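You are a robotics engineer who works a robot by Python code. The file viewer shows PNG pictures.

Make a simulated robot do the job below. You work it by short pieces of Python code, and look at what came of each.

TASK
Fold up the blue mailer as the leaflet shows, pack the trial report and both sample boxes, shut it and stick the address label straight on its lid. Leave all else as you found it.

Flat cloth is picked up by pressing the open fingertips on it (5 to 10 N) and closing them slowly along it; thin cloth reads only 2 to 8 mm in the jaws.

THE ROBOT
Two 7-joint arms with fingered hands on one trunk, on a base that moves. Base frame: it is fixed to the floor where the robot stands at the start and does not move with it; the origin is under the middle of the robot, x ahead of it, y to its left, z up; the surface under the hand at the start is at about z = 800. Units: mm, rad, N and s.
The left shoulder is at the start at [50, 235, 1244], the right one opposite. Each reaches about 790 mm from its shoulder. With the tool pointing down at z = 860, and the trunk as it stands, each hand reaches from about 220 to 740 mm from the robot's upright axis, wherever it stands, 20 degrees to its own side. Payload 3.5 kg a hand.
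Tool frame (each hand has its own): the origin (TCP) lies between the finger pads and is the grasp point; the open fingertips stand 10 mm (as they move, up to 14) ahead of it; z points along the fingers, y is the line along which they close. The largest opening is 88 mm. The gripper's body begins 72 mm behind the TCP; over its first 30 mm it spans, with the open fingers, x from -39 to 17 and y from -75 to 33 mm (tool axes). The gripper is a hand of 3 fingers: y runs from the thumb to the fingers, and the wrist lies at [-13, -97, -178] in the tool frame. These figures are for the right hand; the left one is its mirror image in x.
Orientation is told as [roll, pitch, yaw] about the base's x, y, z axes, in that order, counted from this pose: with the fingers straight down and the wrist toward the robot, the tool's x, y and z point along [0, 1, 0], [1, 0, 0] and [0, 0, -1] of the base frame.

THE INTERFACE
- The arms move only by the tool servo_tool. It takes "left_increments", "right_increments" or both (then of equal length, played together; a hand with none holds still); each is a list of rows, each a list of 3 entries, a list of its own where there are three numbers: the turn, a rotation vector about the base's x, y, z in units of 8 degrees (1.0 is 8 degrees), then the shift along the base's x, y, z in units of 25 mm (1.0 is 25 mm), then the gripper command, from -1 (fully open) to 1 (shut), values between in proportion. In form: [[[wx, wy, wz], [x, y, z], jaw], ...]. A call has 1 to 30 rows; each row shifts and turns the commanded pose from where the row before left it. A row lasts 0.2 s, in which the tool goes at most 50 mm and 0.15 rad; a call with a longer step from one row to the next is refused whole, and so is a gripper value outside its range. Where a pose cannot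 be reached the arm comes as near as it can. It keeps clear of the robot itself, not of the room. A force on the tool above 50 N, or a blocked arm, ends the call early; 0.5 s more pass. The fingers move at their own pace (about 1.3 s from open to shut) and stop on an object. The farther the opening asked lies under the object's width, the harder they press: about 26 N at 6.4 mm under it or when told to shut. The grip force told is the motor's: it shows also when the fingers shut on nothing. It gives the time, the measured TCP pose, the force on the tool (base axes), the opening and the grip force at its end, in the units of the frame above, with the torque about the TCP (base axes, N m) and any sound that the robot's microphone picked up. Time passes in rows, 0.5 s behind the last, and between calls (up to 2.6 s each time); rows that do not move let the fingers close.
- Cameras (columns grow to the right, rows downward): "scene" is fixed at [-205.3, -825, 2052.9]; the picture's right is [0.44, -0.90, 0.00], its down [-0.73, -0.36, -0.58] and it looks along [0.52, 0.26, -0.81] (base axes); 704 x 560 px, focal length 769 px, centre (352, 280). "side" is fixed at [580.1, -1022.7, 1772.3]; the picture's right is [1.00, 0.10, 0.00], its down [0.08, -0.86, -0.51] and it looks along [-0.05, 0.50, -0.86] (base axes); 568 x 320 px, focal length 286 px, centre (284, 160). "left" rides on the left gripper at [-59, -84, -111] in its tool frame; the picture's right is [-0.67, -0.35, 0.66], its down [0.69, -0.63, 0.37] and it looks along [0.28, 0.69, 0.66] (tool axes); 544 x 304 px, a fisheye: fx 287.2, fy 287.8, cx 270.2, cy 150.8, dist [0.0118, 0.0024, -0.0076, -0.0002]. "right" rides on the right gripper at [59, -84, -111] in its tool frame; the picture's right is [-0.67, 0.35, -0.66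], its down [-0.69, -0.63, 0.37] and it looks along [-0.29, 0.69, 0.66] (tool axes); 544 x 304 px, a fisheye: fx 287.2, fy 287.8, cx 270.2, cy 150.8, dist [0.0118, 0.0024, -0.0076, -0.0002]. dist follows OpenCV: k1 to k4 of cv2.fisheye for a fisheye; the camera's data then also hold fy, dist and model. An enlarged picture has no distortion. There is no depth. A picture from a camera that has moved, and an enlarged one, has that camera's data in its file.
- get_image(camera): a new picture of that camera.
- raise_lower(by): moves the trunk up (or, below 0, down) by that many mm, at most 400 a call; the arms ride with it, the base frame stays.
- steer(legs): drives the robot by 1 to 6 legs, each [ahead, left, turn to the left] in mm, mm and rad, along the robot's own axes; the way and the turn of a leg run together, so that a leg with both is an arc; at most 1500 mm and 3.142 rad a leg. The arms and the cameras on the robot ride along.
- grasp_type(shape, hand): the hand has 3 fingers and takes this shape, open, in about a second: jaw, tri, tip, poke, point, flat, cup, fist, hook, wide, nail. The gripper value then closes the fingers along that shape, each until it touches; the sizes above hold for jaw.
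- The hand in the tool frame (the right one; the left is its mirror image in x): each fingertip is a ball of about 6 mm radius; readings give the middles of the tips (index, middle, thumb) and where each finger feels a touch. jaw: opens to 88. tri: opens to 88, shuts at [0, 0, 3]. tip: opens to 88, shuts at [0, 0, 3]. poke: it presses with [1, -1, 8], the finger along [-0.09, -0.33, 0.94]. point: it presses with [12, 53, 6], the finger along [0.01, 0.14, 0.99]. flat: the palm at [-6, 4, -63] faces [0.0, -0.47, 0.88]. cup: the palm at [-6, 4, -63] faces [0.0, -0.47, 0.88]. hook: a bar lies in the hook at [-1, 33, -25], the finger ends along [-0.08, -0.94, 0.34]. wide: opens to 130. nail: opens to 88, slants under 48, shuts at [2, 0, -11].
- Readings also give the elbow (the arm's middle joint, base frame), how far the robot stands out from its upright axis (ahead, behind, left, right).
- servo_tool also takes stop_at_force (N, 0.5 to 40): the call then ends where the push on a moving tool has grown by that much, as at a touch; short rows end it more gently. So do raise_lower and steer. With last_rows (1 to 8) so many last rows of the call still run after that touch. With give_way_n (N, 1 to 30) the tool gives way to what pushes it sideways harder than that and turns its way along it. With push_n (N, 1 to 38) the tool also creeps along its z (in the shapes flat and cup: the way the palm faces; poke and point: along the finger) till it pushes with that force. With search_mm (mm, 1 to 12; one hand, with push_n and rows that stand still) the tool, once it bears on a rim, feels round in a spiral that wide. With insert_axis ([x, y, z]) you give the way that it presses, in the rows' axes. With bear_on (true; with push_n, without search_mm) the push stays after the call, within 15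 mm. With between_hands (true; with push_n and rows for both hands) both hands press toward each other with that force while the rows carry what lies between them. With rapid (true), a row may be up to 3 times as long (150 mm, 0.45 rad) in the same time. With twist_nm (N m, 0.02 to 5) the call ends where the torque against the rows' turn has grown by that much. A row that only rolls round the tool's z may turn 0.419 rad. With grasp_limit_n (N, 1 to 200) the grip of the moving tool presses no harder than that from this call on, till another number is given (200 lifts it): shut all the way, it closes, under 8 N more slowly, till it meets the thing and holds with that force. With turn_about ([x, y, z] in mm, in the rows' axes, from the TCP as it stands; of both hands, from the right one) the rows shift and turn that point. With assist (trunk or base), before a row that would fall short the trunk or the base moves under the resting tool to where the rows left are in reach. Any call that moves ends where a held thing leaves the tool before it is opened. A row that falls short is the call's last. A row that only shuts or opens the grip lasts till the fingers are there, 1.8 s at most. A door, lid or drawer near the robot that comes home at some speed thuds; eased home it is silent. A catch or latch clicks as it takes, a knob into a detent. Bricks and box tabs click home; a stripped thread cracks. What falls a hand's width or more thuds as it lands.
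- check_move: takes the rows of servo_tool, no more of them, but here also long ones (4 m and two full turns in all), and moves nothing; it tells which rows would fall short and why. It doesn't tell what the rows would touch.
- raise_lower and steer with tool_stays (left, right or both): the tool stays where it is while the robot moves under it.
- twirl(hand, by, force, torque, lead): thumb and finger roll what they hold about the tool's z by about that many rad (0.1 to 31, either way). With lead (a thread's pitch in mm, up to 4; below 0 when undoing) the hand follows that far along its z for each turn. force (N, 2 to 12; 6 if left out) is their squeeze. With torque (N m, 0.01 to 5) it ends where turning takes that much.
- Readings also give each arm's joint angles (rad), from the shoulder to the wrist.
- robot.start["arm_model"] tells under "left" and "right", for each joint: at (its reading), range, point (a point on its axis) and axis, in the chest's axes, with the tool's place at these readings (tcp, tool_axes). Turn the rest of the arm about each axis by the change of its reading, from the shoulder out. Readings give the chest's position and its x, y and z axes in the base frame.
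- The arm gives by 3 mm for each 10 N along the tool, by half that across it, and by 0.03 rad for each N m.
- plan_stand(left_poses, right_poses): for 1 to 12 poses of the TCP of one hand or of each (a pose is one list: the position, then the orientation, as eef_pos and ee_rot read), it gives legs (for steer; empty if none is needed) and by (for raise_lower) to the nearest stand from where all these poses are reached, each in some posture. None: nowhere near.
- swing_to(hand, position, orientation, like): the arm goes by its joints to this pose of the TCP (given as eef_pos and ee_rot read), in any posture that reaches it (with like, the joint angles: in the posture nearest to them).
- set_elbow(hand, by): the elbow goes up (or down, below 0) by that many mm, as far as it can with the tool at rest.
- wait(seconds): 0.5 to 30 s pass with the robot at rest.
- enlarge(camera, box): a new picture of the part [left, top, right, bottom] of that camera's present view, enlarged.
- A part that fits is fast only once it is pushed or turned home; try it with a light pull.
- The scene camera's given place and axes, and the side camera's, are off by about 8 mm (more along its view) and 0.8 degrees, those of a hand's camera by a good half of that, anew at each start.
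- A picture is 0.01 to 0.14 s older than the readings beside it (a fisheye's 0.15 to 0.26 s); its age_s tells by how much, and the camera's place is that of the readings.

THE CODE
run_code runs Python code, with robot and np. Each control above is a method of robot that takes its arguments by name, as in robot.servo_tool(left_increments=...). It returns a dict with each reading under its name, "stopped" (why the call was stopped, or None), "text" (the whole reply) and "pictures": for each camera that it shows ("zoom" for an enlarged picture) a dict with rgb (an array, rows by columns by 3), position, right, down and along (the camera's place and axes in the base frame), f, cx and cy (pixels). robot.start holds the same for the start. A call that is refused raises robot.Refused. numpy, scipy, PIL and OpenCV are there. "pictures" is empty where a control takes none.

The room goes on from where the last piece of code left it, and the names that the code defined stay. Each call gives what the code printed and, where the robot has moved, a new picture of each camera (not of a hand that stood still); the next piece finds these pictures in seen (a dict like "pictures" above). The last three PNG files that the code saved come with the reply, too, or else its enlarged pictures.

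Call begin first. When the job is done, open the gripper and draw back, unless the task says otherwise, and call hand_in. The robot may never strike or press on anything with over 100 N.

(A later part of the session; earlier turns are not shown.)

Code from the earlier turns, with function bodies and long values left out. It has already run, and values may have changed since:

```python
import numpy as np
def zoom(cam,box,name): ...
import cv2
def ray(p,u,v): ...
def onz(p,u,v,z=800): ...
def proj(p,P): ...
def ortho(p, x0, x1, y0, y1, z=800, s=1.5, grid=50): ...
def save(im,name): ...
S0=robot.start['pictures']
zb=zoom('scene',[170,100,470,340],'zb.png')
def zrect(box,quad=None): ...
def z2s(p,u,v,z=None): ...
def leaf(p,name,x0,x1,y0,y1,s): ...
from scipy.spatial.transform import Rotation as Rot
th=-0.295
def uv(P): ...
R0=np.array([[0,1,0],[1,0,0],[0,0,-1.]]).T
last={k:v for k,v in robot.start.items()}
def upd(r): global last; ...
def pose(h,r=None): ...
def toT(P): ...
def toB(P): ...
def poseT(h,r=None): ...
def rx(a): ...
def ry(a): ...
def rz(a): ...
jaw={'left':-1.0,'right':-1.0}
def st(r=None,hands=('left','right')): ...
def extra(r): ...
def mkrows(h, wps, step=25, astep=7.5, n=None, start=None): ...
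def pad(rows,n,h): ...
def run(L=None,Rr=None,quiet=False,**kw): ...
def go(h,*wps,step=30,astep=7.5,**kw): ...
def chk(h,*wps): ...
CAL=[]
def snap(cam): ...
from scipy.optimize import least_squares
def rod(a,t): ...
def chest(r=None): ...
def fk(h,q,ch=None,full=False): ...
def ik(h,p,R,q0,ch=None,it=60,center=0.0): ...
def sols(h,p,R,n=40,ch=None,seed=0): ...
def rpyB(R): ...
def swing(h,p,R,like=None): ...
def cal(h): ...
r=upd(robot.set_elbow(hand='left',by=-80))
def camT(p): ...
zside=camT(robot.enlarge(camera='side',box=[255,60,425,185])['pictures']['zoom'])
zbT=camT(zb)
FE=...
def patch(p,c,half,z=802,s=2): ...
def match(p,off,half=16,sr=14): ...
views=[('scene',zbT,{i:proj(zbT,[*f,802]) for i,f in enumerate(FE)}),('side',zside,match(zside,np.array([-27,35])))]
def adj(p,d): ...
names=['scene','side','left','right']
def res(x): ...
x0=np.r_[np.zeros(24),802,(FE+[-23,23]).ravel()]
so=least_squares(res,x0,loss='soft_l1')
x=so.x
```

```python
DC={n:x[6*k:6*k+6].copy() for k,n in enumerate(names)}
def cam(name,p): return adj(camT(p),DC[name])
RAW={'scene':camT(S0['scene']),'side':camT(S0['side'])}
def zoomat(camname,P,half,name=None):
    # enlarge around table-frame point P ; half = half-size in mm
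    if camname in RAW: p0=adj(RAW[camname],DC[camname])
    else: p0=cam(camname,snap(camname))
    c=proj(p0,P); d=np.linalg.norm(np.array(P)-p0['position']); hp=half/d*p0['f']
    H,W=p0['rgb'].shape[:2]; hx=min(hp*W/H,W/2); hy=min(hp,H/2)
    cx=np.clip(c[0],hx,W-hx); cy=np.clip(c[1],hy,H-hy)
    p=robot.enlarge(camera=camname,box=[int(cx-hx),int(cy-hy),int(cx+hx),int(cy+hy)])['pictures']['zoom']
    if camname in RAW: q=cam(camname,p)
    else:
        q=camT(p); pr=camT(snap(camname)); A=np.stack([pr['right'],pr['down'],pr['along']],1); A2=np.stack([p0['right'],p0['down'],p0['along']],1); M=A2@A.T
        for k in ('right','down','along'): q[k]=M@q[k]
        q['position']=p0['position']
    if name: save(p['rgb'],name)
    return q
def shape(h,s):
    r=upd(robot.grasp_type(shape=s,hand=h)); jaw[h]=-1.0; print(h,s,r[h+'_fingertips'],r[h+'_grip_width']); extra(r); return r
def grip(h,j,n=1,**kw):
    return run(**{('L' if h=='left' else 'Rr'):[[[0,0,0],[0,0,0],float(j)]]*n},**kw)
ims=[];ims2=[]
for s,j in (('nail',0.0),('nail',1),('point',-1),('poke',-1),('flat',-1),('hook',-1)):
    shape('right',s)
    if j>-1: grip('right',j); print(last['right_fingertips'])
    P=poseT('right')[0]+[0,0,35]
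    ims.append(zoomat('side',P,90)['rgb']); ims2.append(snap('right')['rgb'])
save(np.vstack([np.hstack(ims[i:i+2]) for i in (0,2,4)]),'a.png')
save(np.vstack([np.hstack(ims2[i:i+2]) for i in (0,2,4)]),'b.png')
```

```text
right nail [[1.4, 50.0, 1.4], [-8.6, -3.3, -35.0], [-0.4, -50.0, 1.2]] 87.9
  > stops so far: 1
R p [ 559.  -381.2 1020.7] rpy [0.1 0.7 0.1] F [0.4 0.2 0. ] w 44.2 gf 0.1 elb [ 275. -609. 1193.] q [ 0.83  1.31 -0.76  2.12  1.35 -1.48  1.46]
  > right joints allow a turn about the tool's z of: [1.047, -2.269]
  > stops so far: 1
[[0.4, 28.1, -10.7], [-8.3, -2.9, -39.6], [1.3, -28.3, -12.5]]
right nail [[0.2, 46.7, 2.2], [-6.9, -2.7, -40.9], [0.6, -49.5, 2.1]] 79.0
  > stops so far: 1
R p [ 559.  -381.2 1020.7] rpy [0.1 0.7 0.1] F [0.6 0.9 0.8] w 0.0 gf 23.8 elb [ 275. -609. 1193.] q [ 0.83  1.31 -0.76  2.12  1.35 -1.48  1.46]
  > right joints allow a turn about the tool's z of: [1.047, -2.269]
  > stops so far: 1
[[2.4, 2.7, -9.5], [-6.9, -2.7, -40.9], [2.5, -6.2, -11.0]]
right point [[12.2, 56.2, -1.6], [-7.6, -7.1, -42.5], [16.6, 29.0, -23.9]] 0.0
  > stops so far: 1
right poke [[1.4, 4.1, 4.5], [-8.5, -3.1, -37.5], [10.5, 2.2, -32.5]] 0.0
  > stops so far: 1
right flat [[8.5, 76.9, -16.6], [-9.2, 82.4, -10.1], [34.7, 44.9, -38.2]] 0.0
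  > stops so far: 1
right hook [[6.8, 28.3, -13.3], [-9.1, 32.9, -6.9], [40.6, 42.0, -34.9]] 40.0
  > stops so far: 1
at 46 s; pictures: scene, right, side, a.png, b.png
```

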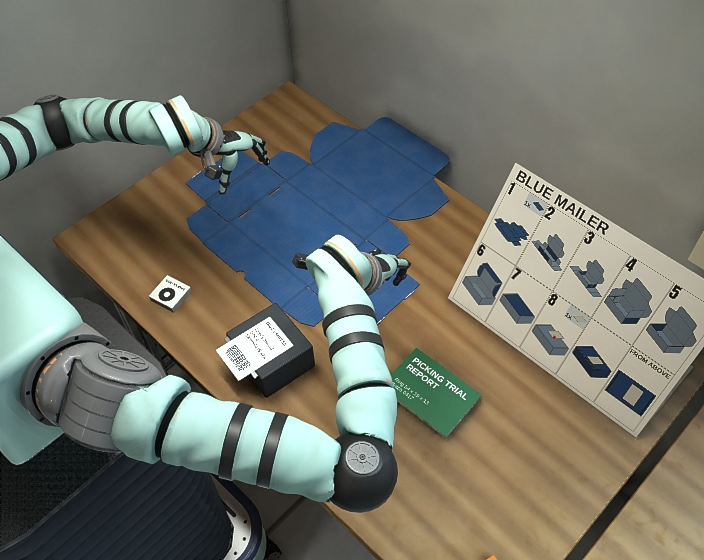

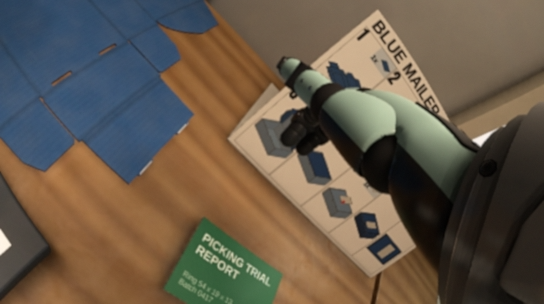

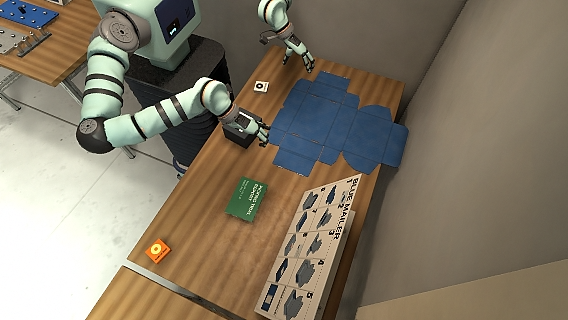

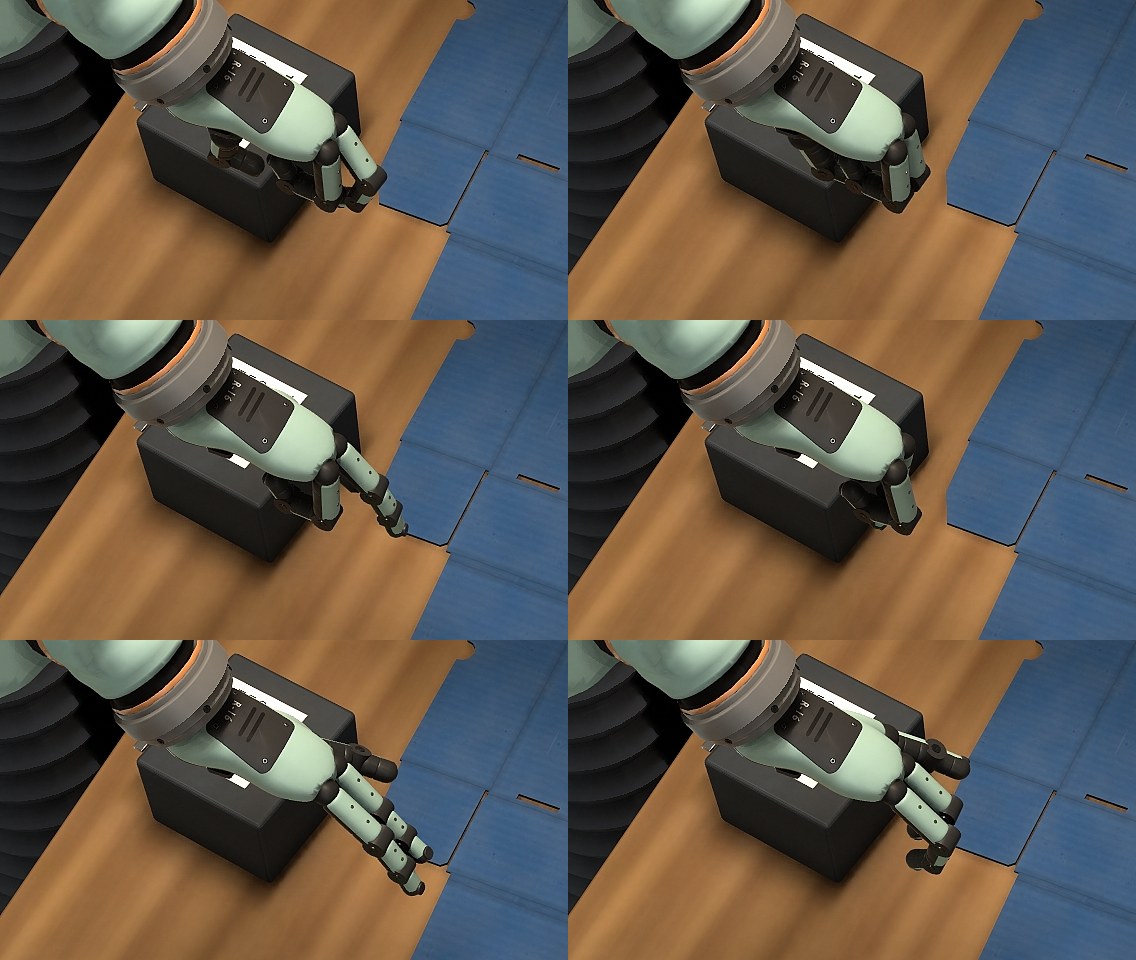

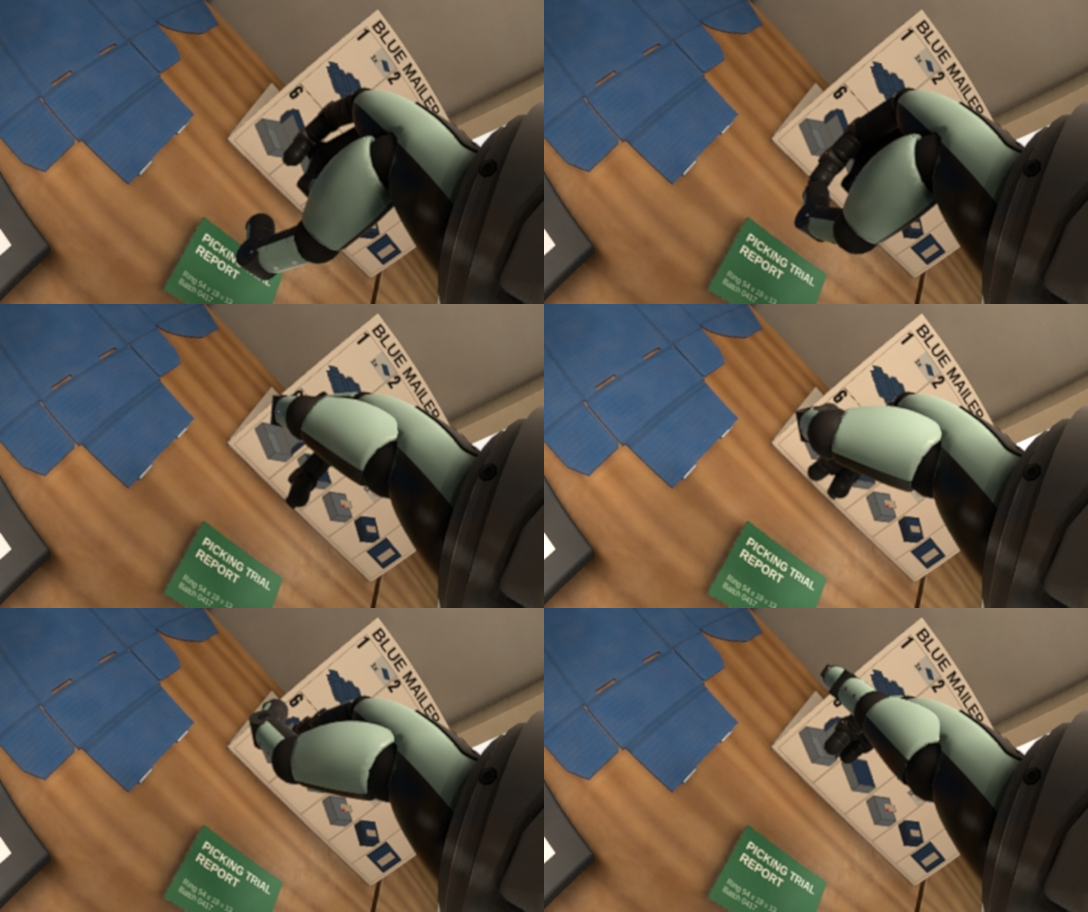

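```python
shape('right','nail'); grip('right',0.0)
go('right',([600,-250,1060],rz(0)@rx(35)@R0))
P=poseT('right')[0]
ims=[zoomat('left',P+[0,-10,15],50)['rgb'],zoomat('side',P,45)['rgb'][:304,:544]]
grip('right',0.7)
ims+=[zoomat('left',P+[0,-10,15],50)['rgb'],zoomat('side',P,45)['rgb'][:304,:544]]
save(np.vstack([np.hstack(ims[:2]),np.hstack(ims[2:])]),'a.png')
```

```text
right nail [[1.0, 46.5, 3.4], [-8.2, -2.2, -37.5], [7.8, -44.4, 3.5]] 78.8
  > stops so far: 1
R p [ 559.  -381.2 1020.7] rpy [0.1 0.7 0.1] F [-0.2  0.2  0.6] w 36.1 gf 0.0 elb [ 275. -609. 1193.] q [ 0.83  1.31 -0.76  2.12  1.35 -1.48  1.46]
  > right joints allow a turn about the tool's z of: [1.047, -2.269]
  > stops so far: 1
R p [ 600.8 -248.1 1061.5] rpy [34.9  0.1 -0.2] F [ 0.1 -0.6 -1.1] w 42.9 gf 0.0 elb [ 311. -569. 1144.] q [ 0.84  1.05 -0.65  1.97  1.38 -1.15  1.52]
  > right joints allow a turn about the tool's z of: [1.92, -2.269]
  > stops so far: 1
R p [ 600.6 -247.8 1062.2] rpy [34.9  0.  -0.2] F [ 0.4 -0.3  0.7] w 12.9 gf 0.0 elb [ 312. -568. 1143.] q [ 0.84  1.05 -0.65  1.97  1.38 -1.15  1.52]
  > right joints allow a turn about the tool's z of: [1.92, -2.269]
  > stops so far: 1
Traceback (most recent call last):
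  File "code16", line 8, in <module>
    save(np.vstack([np.hstack(ims[:2]),np.hstack(ims[2:])]),'a.png')
                    ~~~~~~~~~^^^^^^^^^
ValueError: all the input array dimensions except for the concatenation axis must match exactly, but along dimension 0, the array at index 0 has size 544 and the array at index 1 has size 304
at 52 s; pictures: scene, right, side, 085_zoom.png, 088_zoom.png, 090_zoom.png
```

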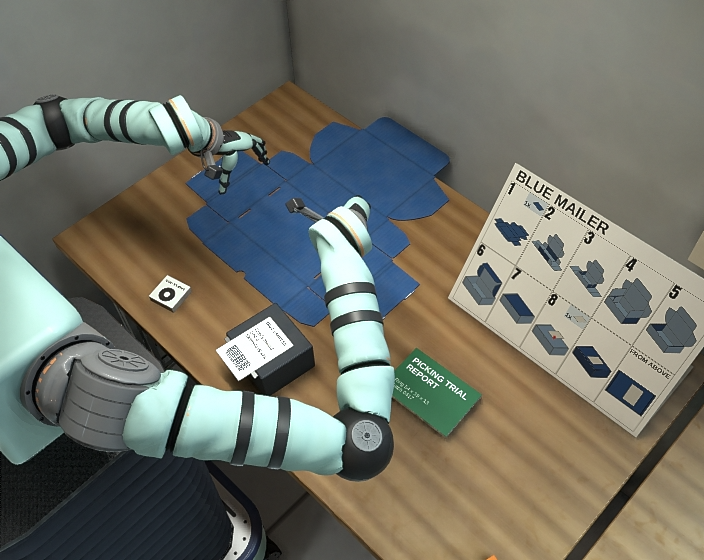

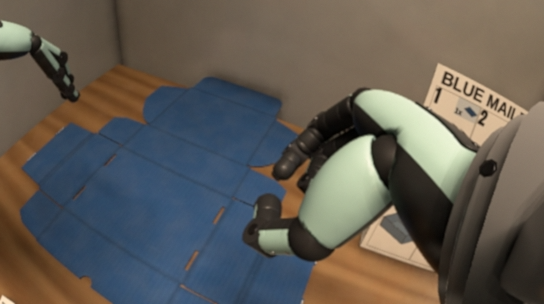

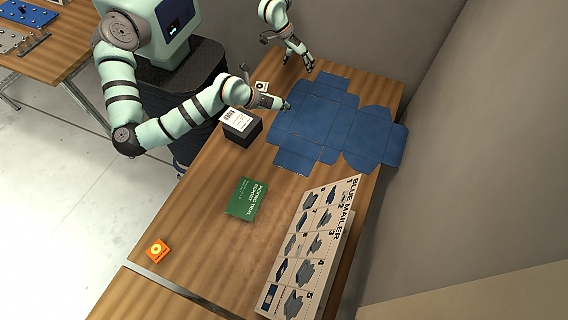

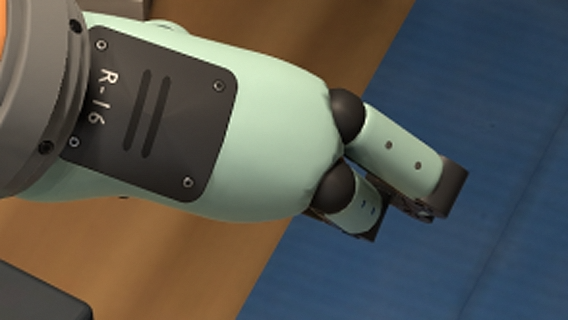

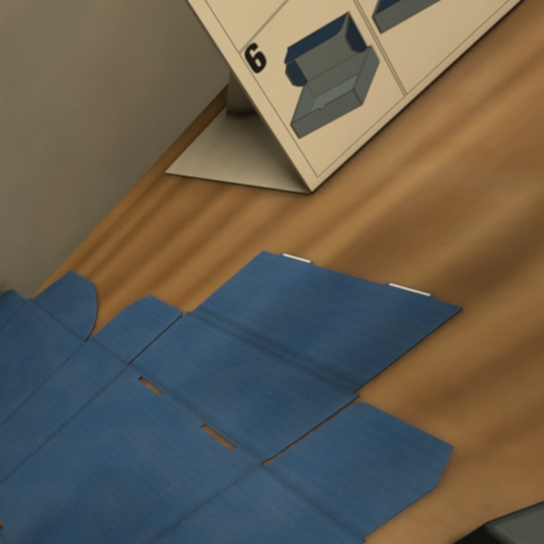

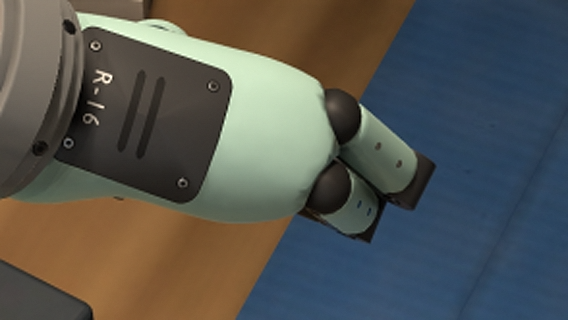

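```python
def tile(ims,name,cols=2):
    H=max(i.shape[0] for i in ims);W=max(i.shape[1] for i in ims); rows=(len(ims)+cols-1)//cols
    o=np.zeros((H*rows,W*cols,3),np.uint8)
    for k,i in enumerate(ims): o[(k//cols)*H:(k//cols)*H+i.shape[0],(k%cols)*W:(k%cols)*W+i.shape[1]]=i
    save(o,name)
go('right',([620,-190,970],rz(45)@rx(45)@R0))
P=poseT('right')[0]; ims=[]
for j in (0.7,0.2,-0.3,-1):
    grip('right',j,quiet=True); robot.wait(seconds=0.5); upd(robot.wait(seconds=0.5)); print(last['right_fingertips'],last['right_grip_width'])
    ims.append(zoomat('left',P+[10,-10,10],38)['rgb'])
tile(ims,'a.png')
```

```text
R p [ 621.4 -189.1  969.7] rpy [45.  -0.5 44.9] F [ 0.3 -0.3  0.6] w 13.2 gf 0.0 elb [ 376. -455. 1092.] q [ 0.96  0.59 -0.64  1.07  2.26 -1.43  0.17]
  > right joints allow a turn about the tool's z of: [2.094, -0.524]
  > stops so far: 1
[[2.2, 13.9, -9.8], [-8.2, -2.8, -38.9], [1.3, -13.7, -11.3]] 13.2
[[-0.2, 23.2, -9.1], [-8.2, -2.8, -38.9], [1.2, -24.3, -11.1]] 34.1
[[-0.4, 35.3, -4.9], [-8.2, -2.8, -38.9], [0.0, -34.7, -6.3]] 57.1
[[-0.2, 46.3, 3.0], [-8.2, -2.8, -38.9], [-0.3, -49.9, 1.1]] 84.1
at 65 s; pictures: scene, right, side, a.png
```

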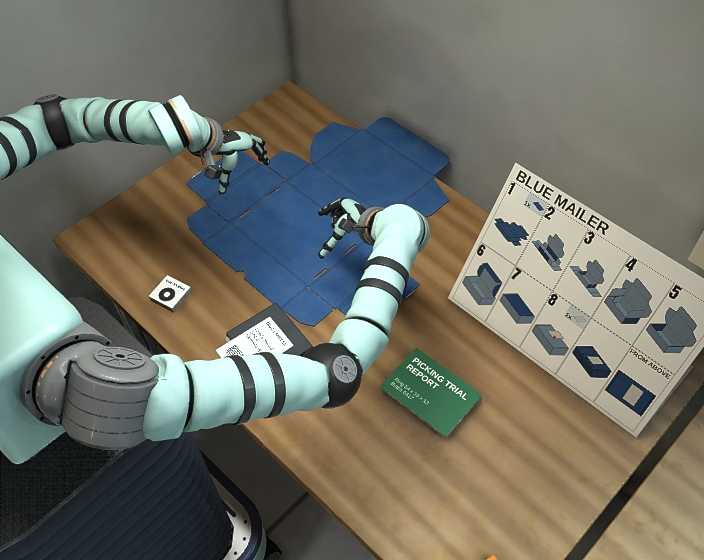

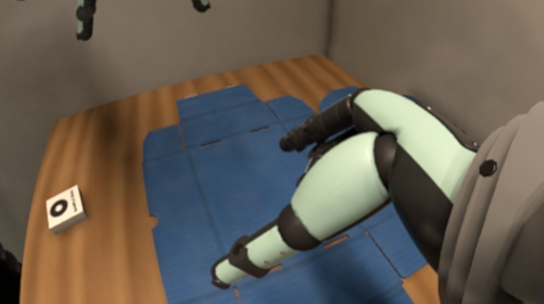

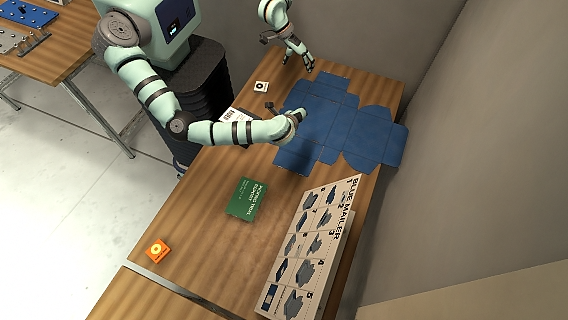

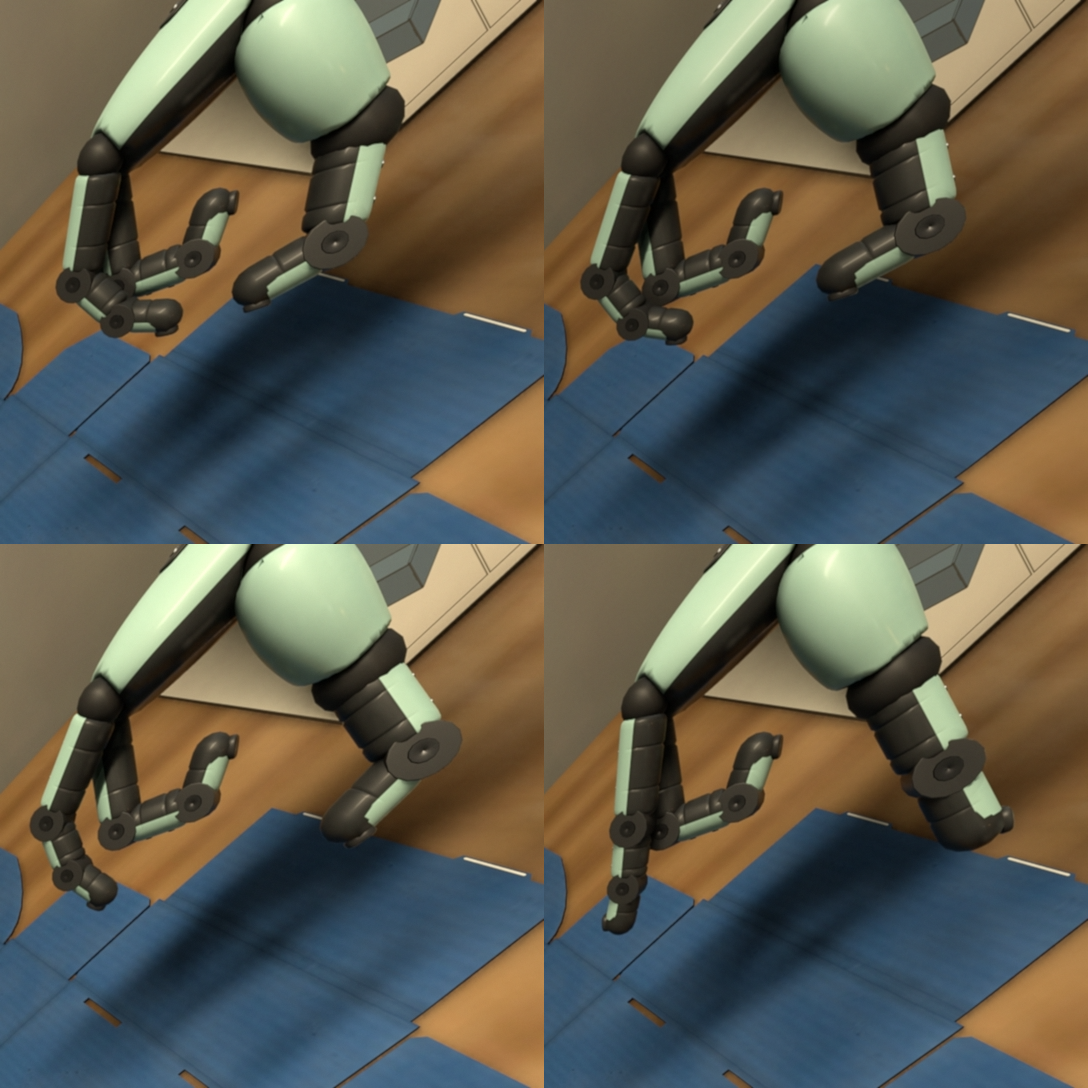

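```python
go('right',([600,-300,1000],R0),([560,-520,1000],R0))
pa=zoomat('scene',[410,-200,850],110); pb=zoomat('side',[410,-200,850],110)
save(pa['rgb'],'a.png'); save(cv2.resize(pb['rgb'],None,fx=2,fy=2,interpolation=cv2.INTER_CUBIC),'b.png')
def tri(obs):
    A=np.zeros((3,3));b=np.zeros(3)
    for p,(u,v) in obs:
        d=ray(p,u,v); M=np.eye(3)-np.outer(d,d); A+=M; b+=M@p['position']
    P=np.linalg.solve(A,b)
    return np.round(P,1), [round(float(np.linalg.norm(np.cross(P-p['position'],ray(p,*q)))),1) for p,q in obs]
```

```text
R p [ 560.6 -522.4  998.1] rpy [-0.1  0.1  0. ] F [-0.  -0.3 -1. ] w 84.1 gf 0.1 elb [ 199. -639. 1248.] q [ 0.64  1.61 -0.76  1.91  1.41 -0.93  0.94]
  > right joints allow a turn about the tool's z of: [1.396, -2.094]
  > stops so far: 1
at 69 s; pictures: scene, right, side, a.png, b.png
```

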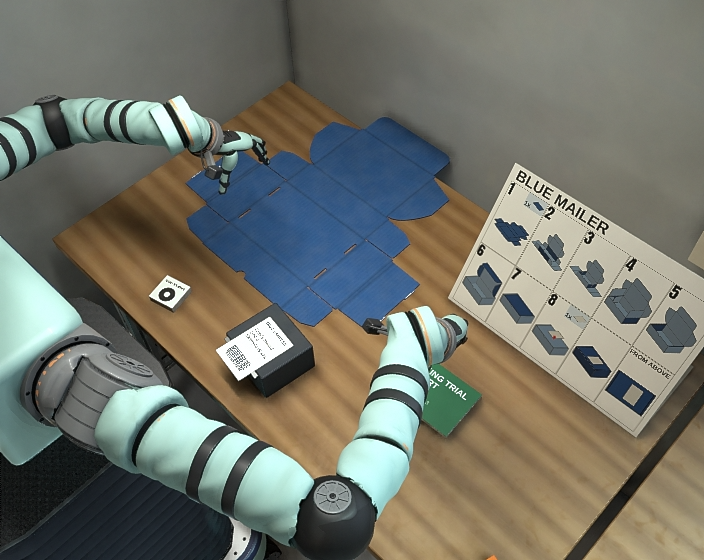

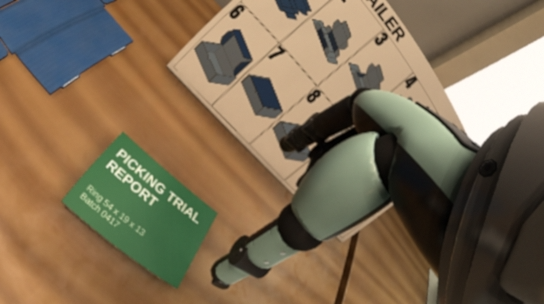

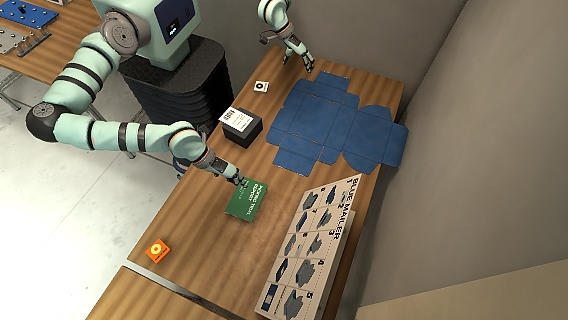

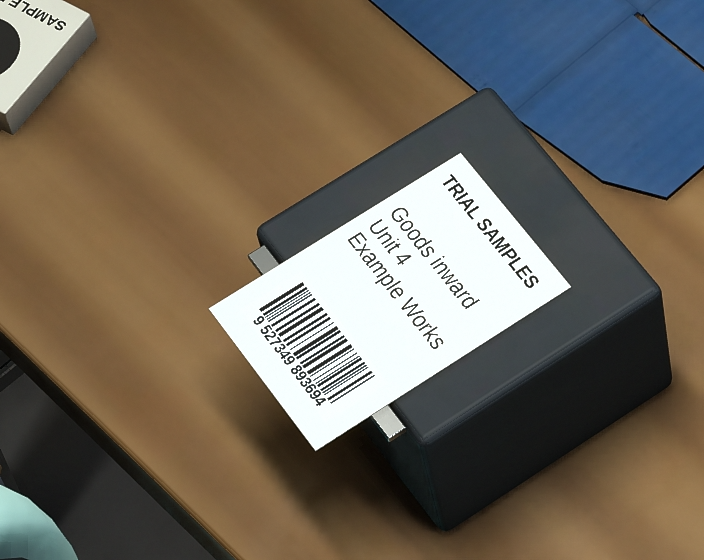

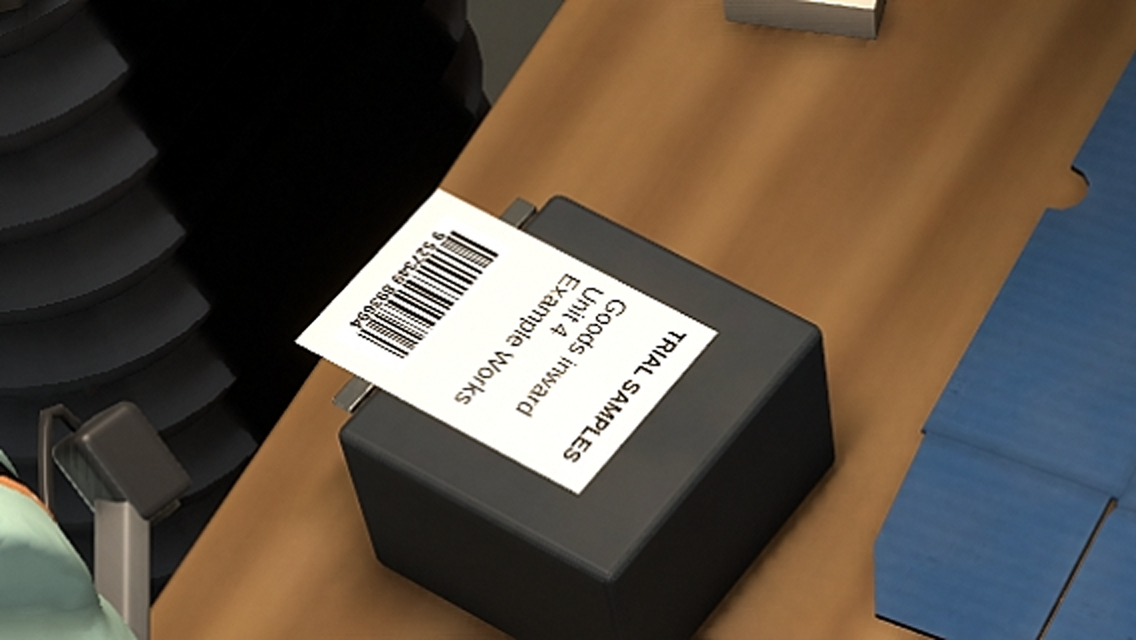

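```python
for a_,b_ in [((209,308),(440,188)),((315,451),(295,341)),((571,287),(578,494)),((460,153),(718,333)),((488,89),(820,327)),((660,288),(609,581)),((425,443),(341,432)),((259,229),(556,196))]:
    print(tri([(pa,a_),(pb,(b_[0]/2-.25,b_[1]/2-.25))]))
shape('right','tip'); grip('right',0.9,quiet=True)
go('right',([555,-350,950],R0),([555,-350,835],R0))
r=go('right',([555,-350,800],R0),step=2,stop_at_force=3)
r=upd(robot.wait(seconds=1)); st(r,['right']); print(r['right_fingertips'])
```

```text
(array([ 355.4, -183.3,  878.5]), [0.1, 0.1])
(array([ 342.2, -258.6,  878.7]), [0.1, 0.1])
(array([ 454.9, -277.3,  878.4]), [0.2, 0.2])
(array([ 467.6, -201.8,  877.6]), [0.1, 0.1])
(array([ 496.5, -186.1,  875.5]), [0.6, 0.6])
(array([ 478.1, -301.9,  876.6]), [0.5, 0.5])
(array([ 372.8, -284.3,  876.6]), [0.3, 0.3])
(array([ 391.8, -169.9,  876.5]), [0.0, 0.0])
right tip [[1.1, 46.1, 3.5], [-8.2, -2.8, -38.9], [-0.3, -49.9, 1.1]] 84.1
  > stops so far: 1
R p [ 553.5 -349.   834.4] rpy [-0.2  0.2  0. ] F [0.2 0.6 0.3] w 5.4 gf 0.0 elb [ 270. -570. 1084.] q [ 0.61  1.   -0.97  1.88  0.75 -1.23  1.49]
  > right joints allow a turn about the tool's z of: [2.094, -0.698]
  > stops so far: 1
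R p [ 555.9 -349.8  810.9] rpy [ 0.2 -0.2 -0.1] F [-0.1  0.4 -0.5] w 5.5 gf 0.0 elb [ 270. -561. 1071.] q [ 0.58  0.96 -0.98  1.81  0.68 -1.16  1.47]
STOPPED stopped in row 15 (right hand): the force on the tool changed by as much as was asked; the commanded pose now lies on the row's line, as far along as the tool got
  > right joints allow a turn about the tool's z of: [2.094, -0.698]
  > stops so far: 1
  > stopped in row 15 (right hand): the force on the tool changed by as much as was asked; the commanded pose now lies on the row's line, as far along as the tool got
R p [ 555.5 -350.1  810.6] rpy [ 0.2 -0.2 -0.1] F [-0.1  1.   0.9] w 6.3 gf 0.0 elb [ 265. -566. 1074.] q [ 0.58  0.96 -0.98  1.81  0.68 -1.16  1.47]
[[1.4, 8.2, 3.0], [-7.1, -3.7, -39.9], [-0.3, -9.5, 1.7]]
at 79 s; pictures: scene, right, side
```

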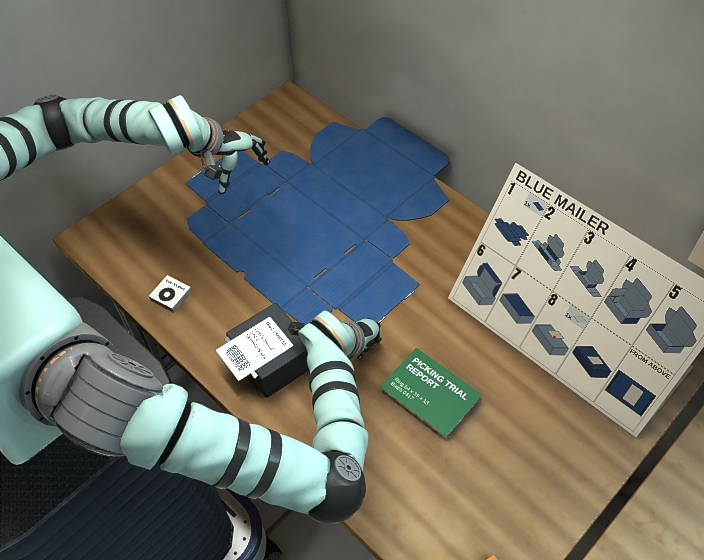

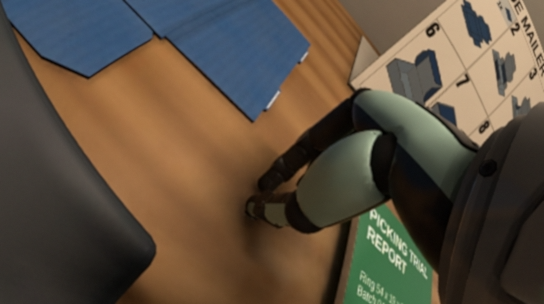

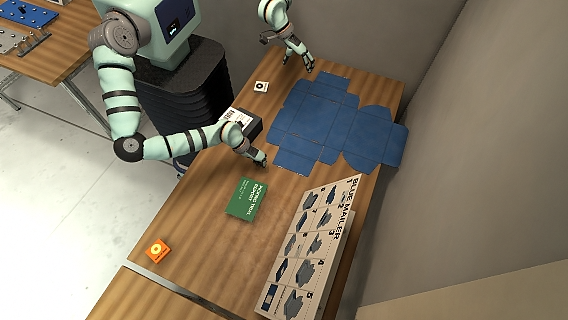

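```python
p=camT(seen['right']); 
go('right',([555,-350,900],R0),([600,-330,960],R0))
def res2(x):
    return np.r_[res(x),(x[24]-802.5)/0.1]
so=least_squares(res2,x,loss='soft_l1'); x=so.x
print(np.round(x[:24].reshape(4,6),1),x[24]); print(np.round(x[25:].reshape(-1,2),1)); print(np.std(so.fun),np.median(abs(so.fun)))
DC={n:x[6*k:6*k+6].copy() for k,n in enumerate(names)}
pa=zoomat('scene',[230,-100,880],230); pb=zoomat('side',[230,-100,880],230)
g=lambda im,e=0.6:(255*(im/255.)**e).astype(np.uint8)
save(g(pa['rgb']),'a.png'); save(cv2.resize(g(pb['rgb']),None,fx=2,fy=2,interpolation=cv2.INTER_CUBIC),'b.png')
```

```text
R p [ 599.3 -332.4  960.1] rpy [-0.1  0.1 -0.2] F [ 0.6 -0.  -0.1] w 6.5 gf 0.1 elb [ 318. -565. 1140.] q [ 0.87  1.04 -0.89  1.92  1.15 -1.48  1.49]
  > right joints allow a turn about the tool's z of: [1.047, -2.967]
  > stops so far: 1
[[ -6.6   0.9   4.9  -2.2 -17.7   6.4]
 [  1.5  -3.8   4.9 -10.1  -4.   -3.6]
 [  2.8   2.8  -1.6   3.2   0.3  -4.7]
 [ -1.1   2.3  -7.7  -2.9  -2.3  -1. ]] 802.5138363975786
[[ 721.    67.6]
 [ 635.4   68. ]
 [ 717.6 -162.2]
 [ 632.4 -161.4]
 [ 529.6  -45.7]
 [ 747.2 -324.1]
 [ 597.6 -322.4]
 [ 604.8  229.2]
 [ 755.3  226.6]
 [ 957.5 -225.5]
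 [ 962.3  123.7]
 [ 832.4 -163.4]
 [ 835.6   65.3]
 [ 812.2 -242.4]
 [ 816.2  144.5]
 [ 542.1  148.8]
 [ 537.4 -240.1]
 [ 592.7 -242.1]
 [ 597.8  148.5]
 [ 756.1 -243.1]
 [ 761.1  146.7]]
1.0546063721506465 0.3162844046529756
at 81 s; pictures: scene, right, side, a.png, b.png
```

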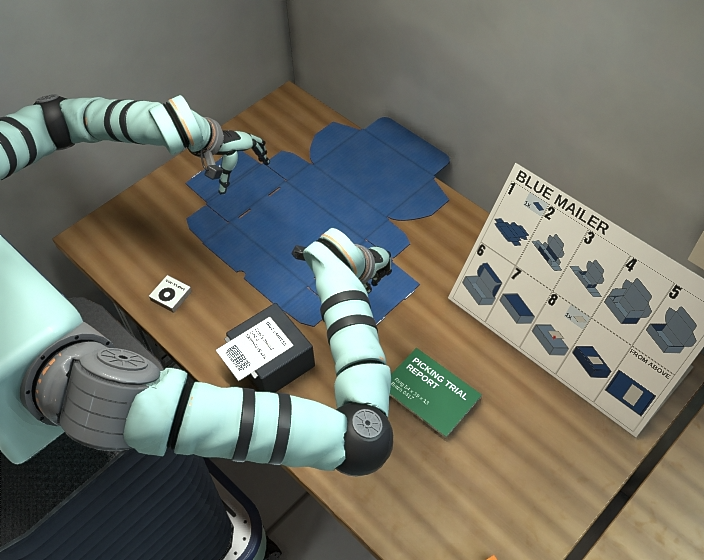

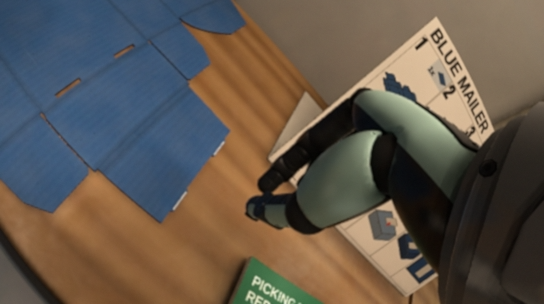

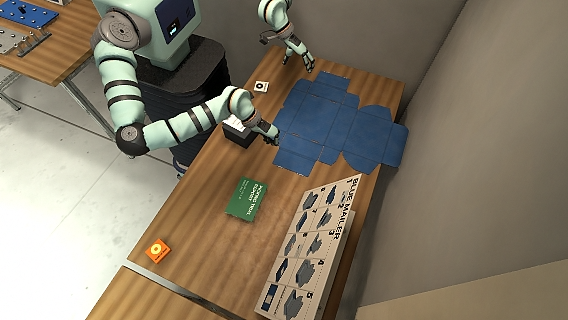

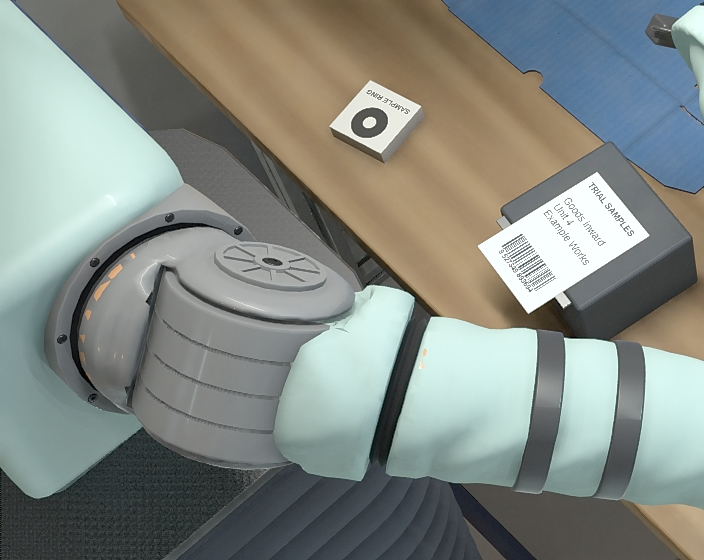

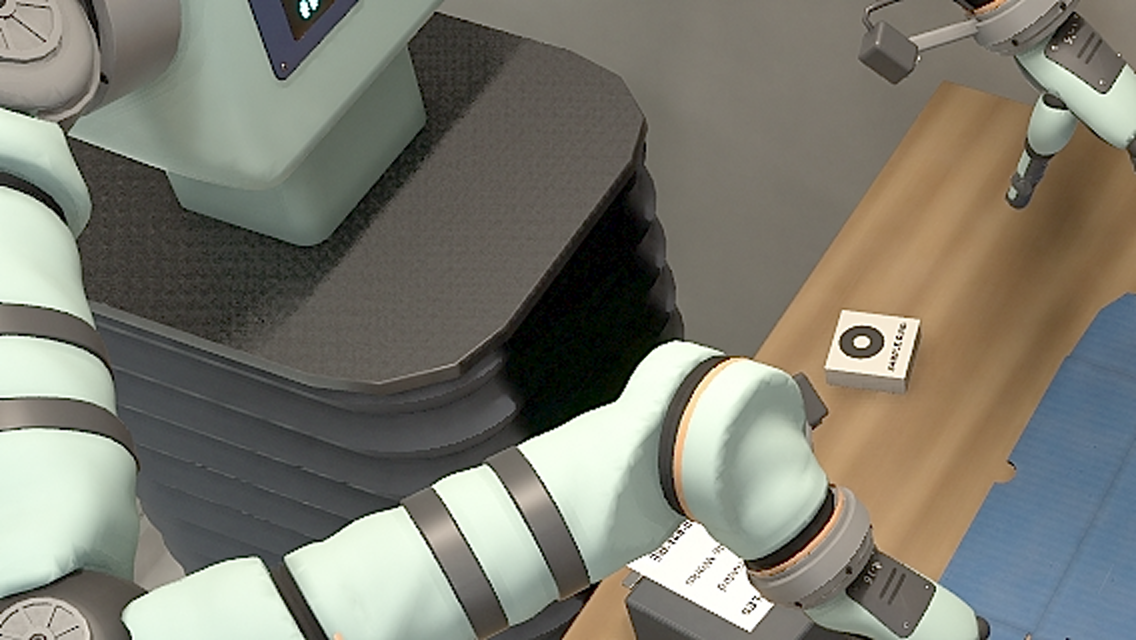

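```python
for a_,b_ in [((184,128),(620,75)),((222,142),(642,118))]:
    print(tri([(pa,a_),(pb,(b_[0]/2,b_[1]/2))]))
for z in (940,980,1020): print(z,[np.round(onz(pb,u/2,v/2,z)) for u,v in [(642,118),(635,160),(505,330),(455,365),(380,382),(100,305),(560,50),(440,15)]])
print('table',np.round(onz(pb,945/2,82/2,801)),np.round(onz(pb,565/2,638/2,801)))
sc=cam('scene',S0['scene']); sd=cam('side',S0['side'])
print([np.round(onz(sc,*q,801)) for q in [(52,240),(291,81),(380,558),(448,300),(638,436)]])
print('leaflet top',tri([(sc,(516,163)),(sd,(361,174))]))
print('report',[np.round(onz(sc,*q,815)) for q in [(416,348),(481,394),(446,437),(381,388)]])
print('white',[np.round(onz(pa,*q,820)) for q in [(370,80),(423,107),(383,148),(330,121)]])
print('robot',toT([last['robot x, y, heading'][0],last['robot x, y, heading'][1],0]),last['robot x, y, heading'][2]-th)
```

```text
(array([ 239.7,   -7. , 1003.8]), [8.3, 8.3])
(array([256.7, -19.4, 982.8]), [10.8, 10.8])
940 [array([221.,  39., 940.]), array([237.,   0., 940.]), array([ 237., -168.,  940.]), array([ 223., -205.,  940.]), array([ 188., -235.,  940.]), array([ -12., -248.,  940.]), array([134.,  79., 940.]), array([ 36.,  80., 940.])]
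980 [array([252.,  -2., 980.]), array([267., -38., 980.]), array([ 266., -198.,  980.]), array([ 254., -234.,  980.]), array([ 220., -263.,  980.]), array([  30., -274.,  980.]), array([169.,  37., 980.]), array([ 76.,  37., 980.])]
1020 [array([ 282.,  -42., 1020.]), array([ 296.,  -77., 1020.]), array([ 296., -229., 1020.]), array([ 284., -263., 1020.]), array([ 252., -290., 1020.]), array([  72., -301., 1020.]), array([ 203.,   -6., 1020.]), array([ 115.,   -6., 1020.])]
table [321. 312. 801.] [ 312. -285.  801.]
[array([314., 310., 801.]), array([995., 300., 801.]), array([ 305., -622.,  801.]), array([ 757., -388.,  801.]), array([ 761., -807.,  801.])]
leaflet top (array([ 908.3, -388.8, 1065. ]), [0.7, 0.7])
report [array([ 627., -418.,  815.]), array([ 634., -563.,  815.]), array([ 529., -570.,  815.]), array([ 522., -426.,  815.])]
white [array([416.,  48., 820.]), array([429.,  -9., 820.]), array([378., -17., 820.]), array([364.,  39., 820.])]
robot [  83.59634963 -104.50980972    0.        ] 0.008000000000000007
at 81 s; pictures: none, as the robot has not moved
```

```python
go('right',([600,-330,1040],R0),quiet=True)
r=upd(robot.steer(legs=[[28,-40,-0.008]])); st(r); extra(r)
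r=upd(robot.raise_lower(by=-90)); st(r); extra(r)
def where():
    x,y,hd=last['robot x, y, heading']; print('robot',np.round(toT([x,y,0])[:2],1),round(hd-th,3),'chest',np.round(chest()[0]))
where()
```

```text
L p [ 610.3  -86.5 1040.6] rpy [ 0.1  0.  -0.7] F [-0.6  0.2  0. ] w 87.9 gf 0.0 elb [ 423.  187. 1126.] q [ 1.1   0.6  -0.82  1.92  1.38 -2.15  1.92]
R p [ 628.  -375.1 1037.2] rpy [ 0.1  0.3 -0.2] F [ 0.1 -1.1  0.6] w 6.5 gf 0.2 elb [ 351. -611. 1186.] q [ 1.02  1.12 -0.83  1.98  1.39 -1.63  1.52]
  > stops so far: 1
L p [608.3 -83.7 952.7] rpy [ 0.1 -0.2 -0.6] F [ 1.  -0.4  0.3] w 87.9 gf 0.1 elb [ 463.  212. 1095.] q [ 1.38  0.78 -1.06  2.05  1.48 -2.01  2.1 ]
R p [ 626.4 -372.4  951.3] rpy [ 0.   0.1 -0.2] F [-0.3  0.  -0.9] w 6.5 gf 0.1 elb [ 370. -623. 1105.] q [ 1.11  1.23 -0.85  2.11  1.42 -1.63  1.61]
  > stops so far: 1
robot [ 108.4 -147.2] -0.007 chest [ 132. -147. 1135.]
at 85 s; pictures: scene, right, left, side
```

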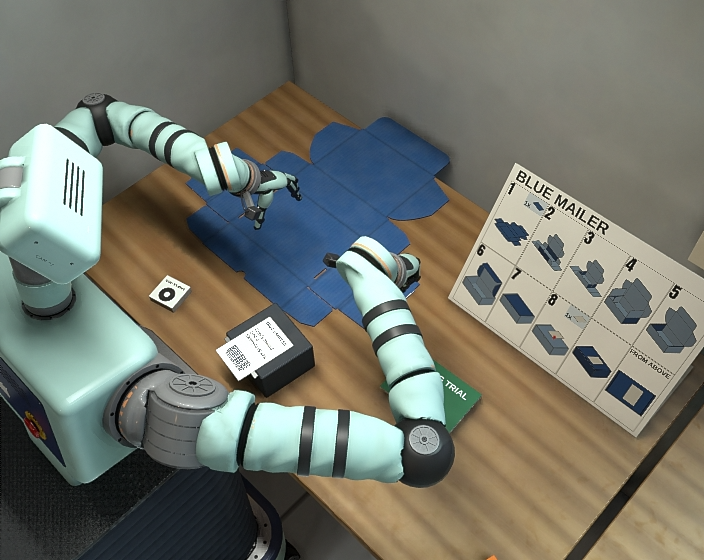

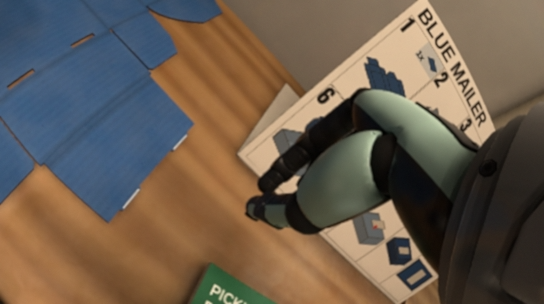

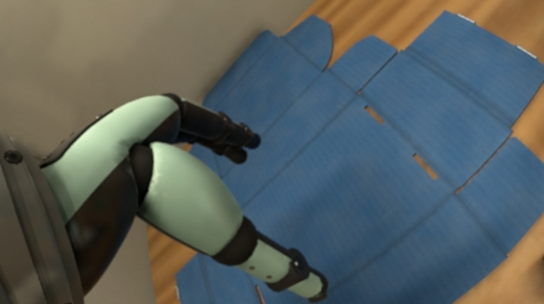

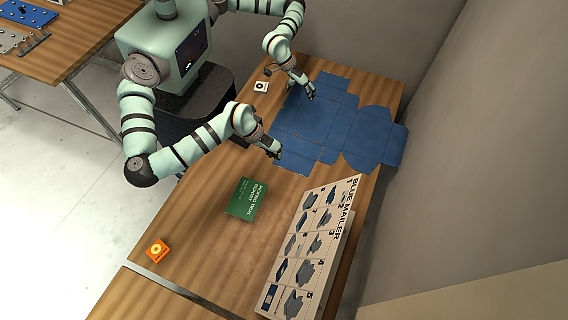

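```python
BOX={'c':np.array([676.6,-47.0,801.0]),'yaw':-0.55}
def B2T(P): return np.asarray(P,float)@rz(BOX['yaw']).T+BOX['c']
def T2B(P): return (np.asarray(P,float)-BOX['c'])@rz(BOX['yaw'])
def camB(p):
    q=dict(p); q['position']=T2B(p['position'])
    for k in ('right','down','along'): q[k]=p[k]@rz(BOX['yaw'])
    return q
pz=camB(adj(zbT,DC['scene']))
def enh(im):
    f=im.astype(np.float32); return np.clip(f+2.5*(cv2.GaussianBlur(f,(0,0),1.5)-cv2.GaussianBlur(f,(0,0),8)),0,255).astype(np.uint8)
save(enh(ortho(pz,-170,170,-290,10,z=1.5,s=3.2,grid=20)),'a.png')
save(enh(ortho(pz,60,400,-290,10,z=1.5,s=3.2,grid=20)),'b.png')
save(enh(ortho(pz,-170,170,-10,290,z=1.5,s=3.2,grid=20)),'c.png')
```

```text
at 85 s; pictures: a.png, b.png, c.png
```

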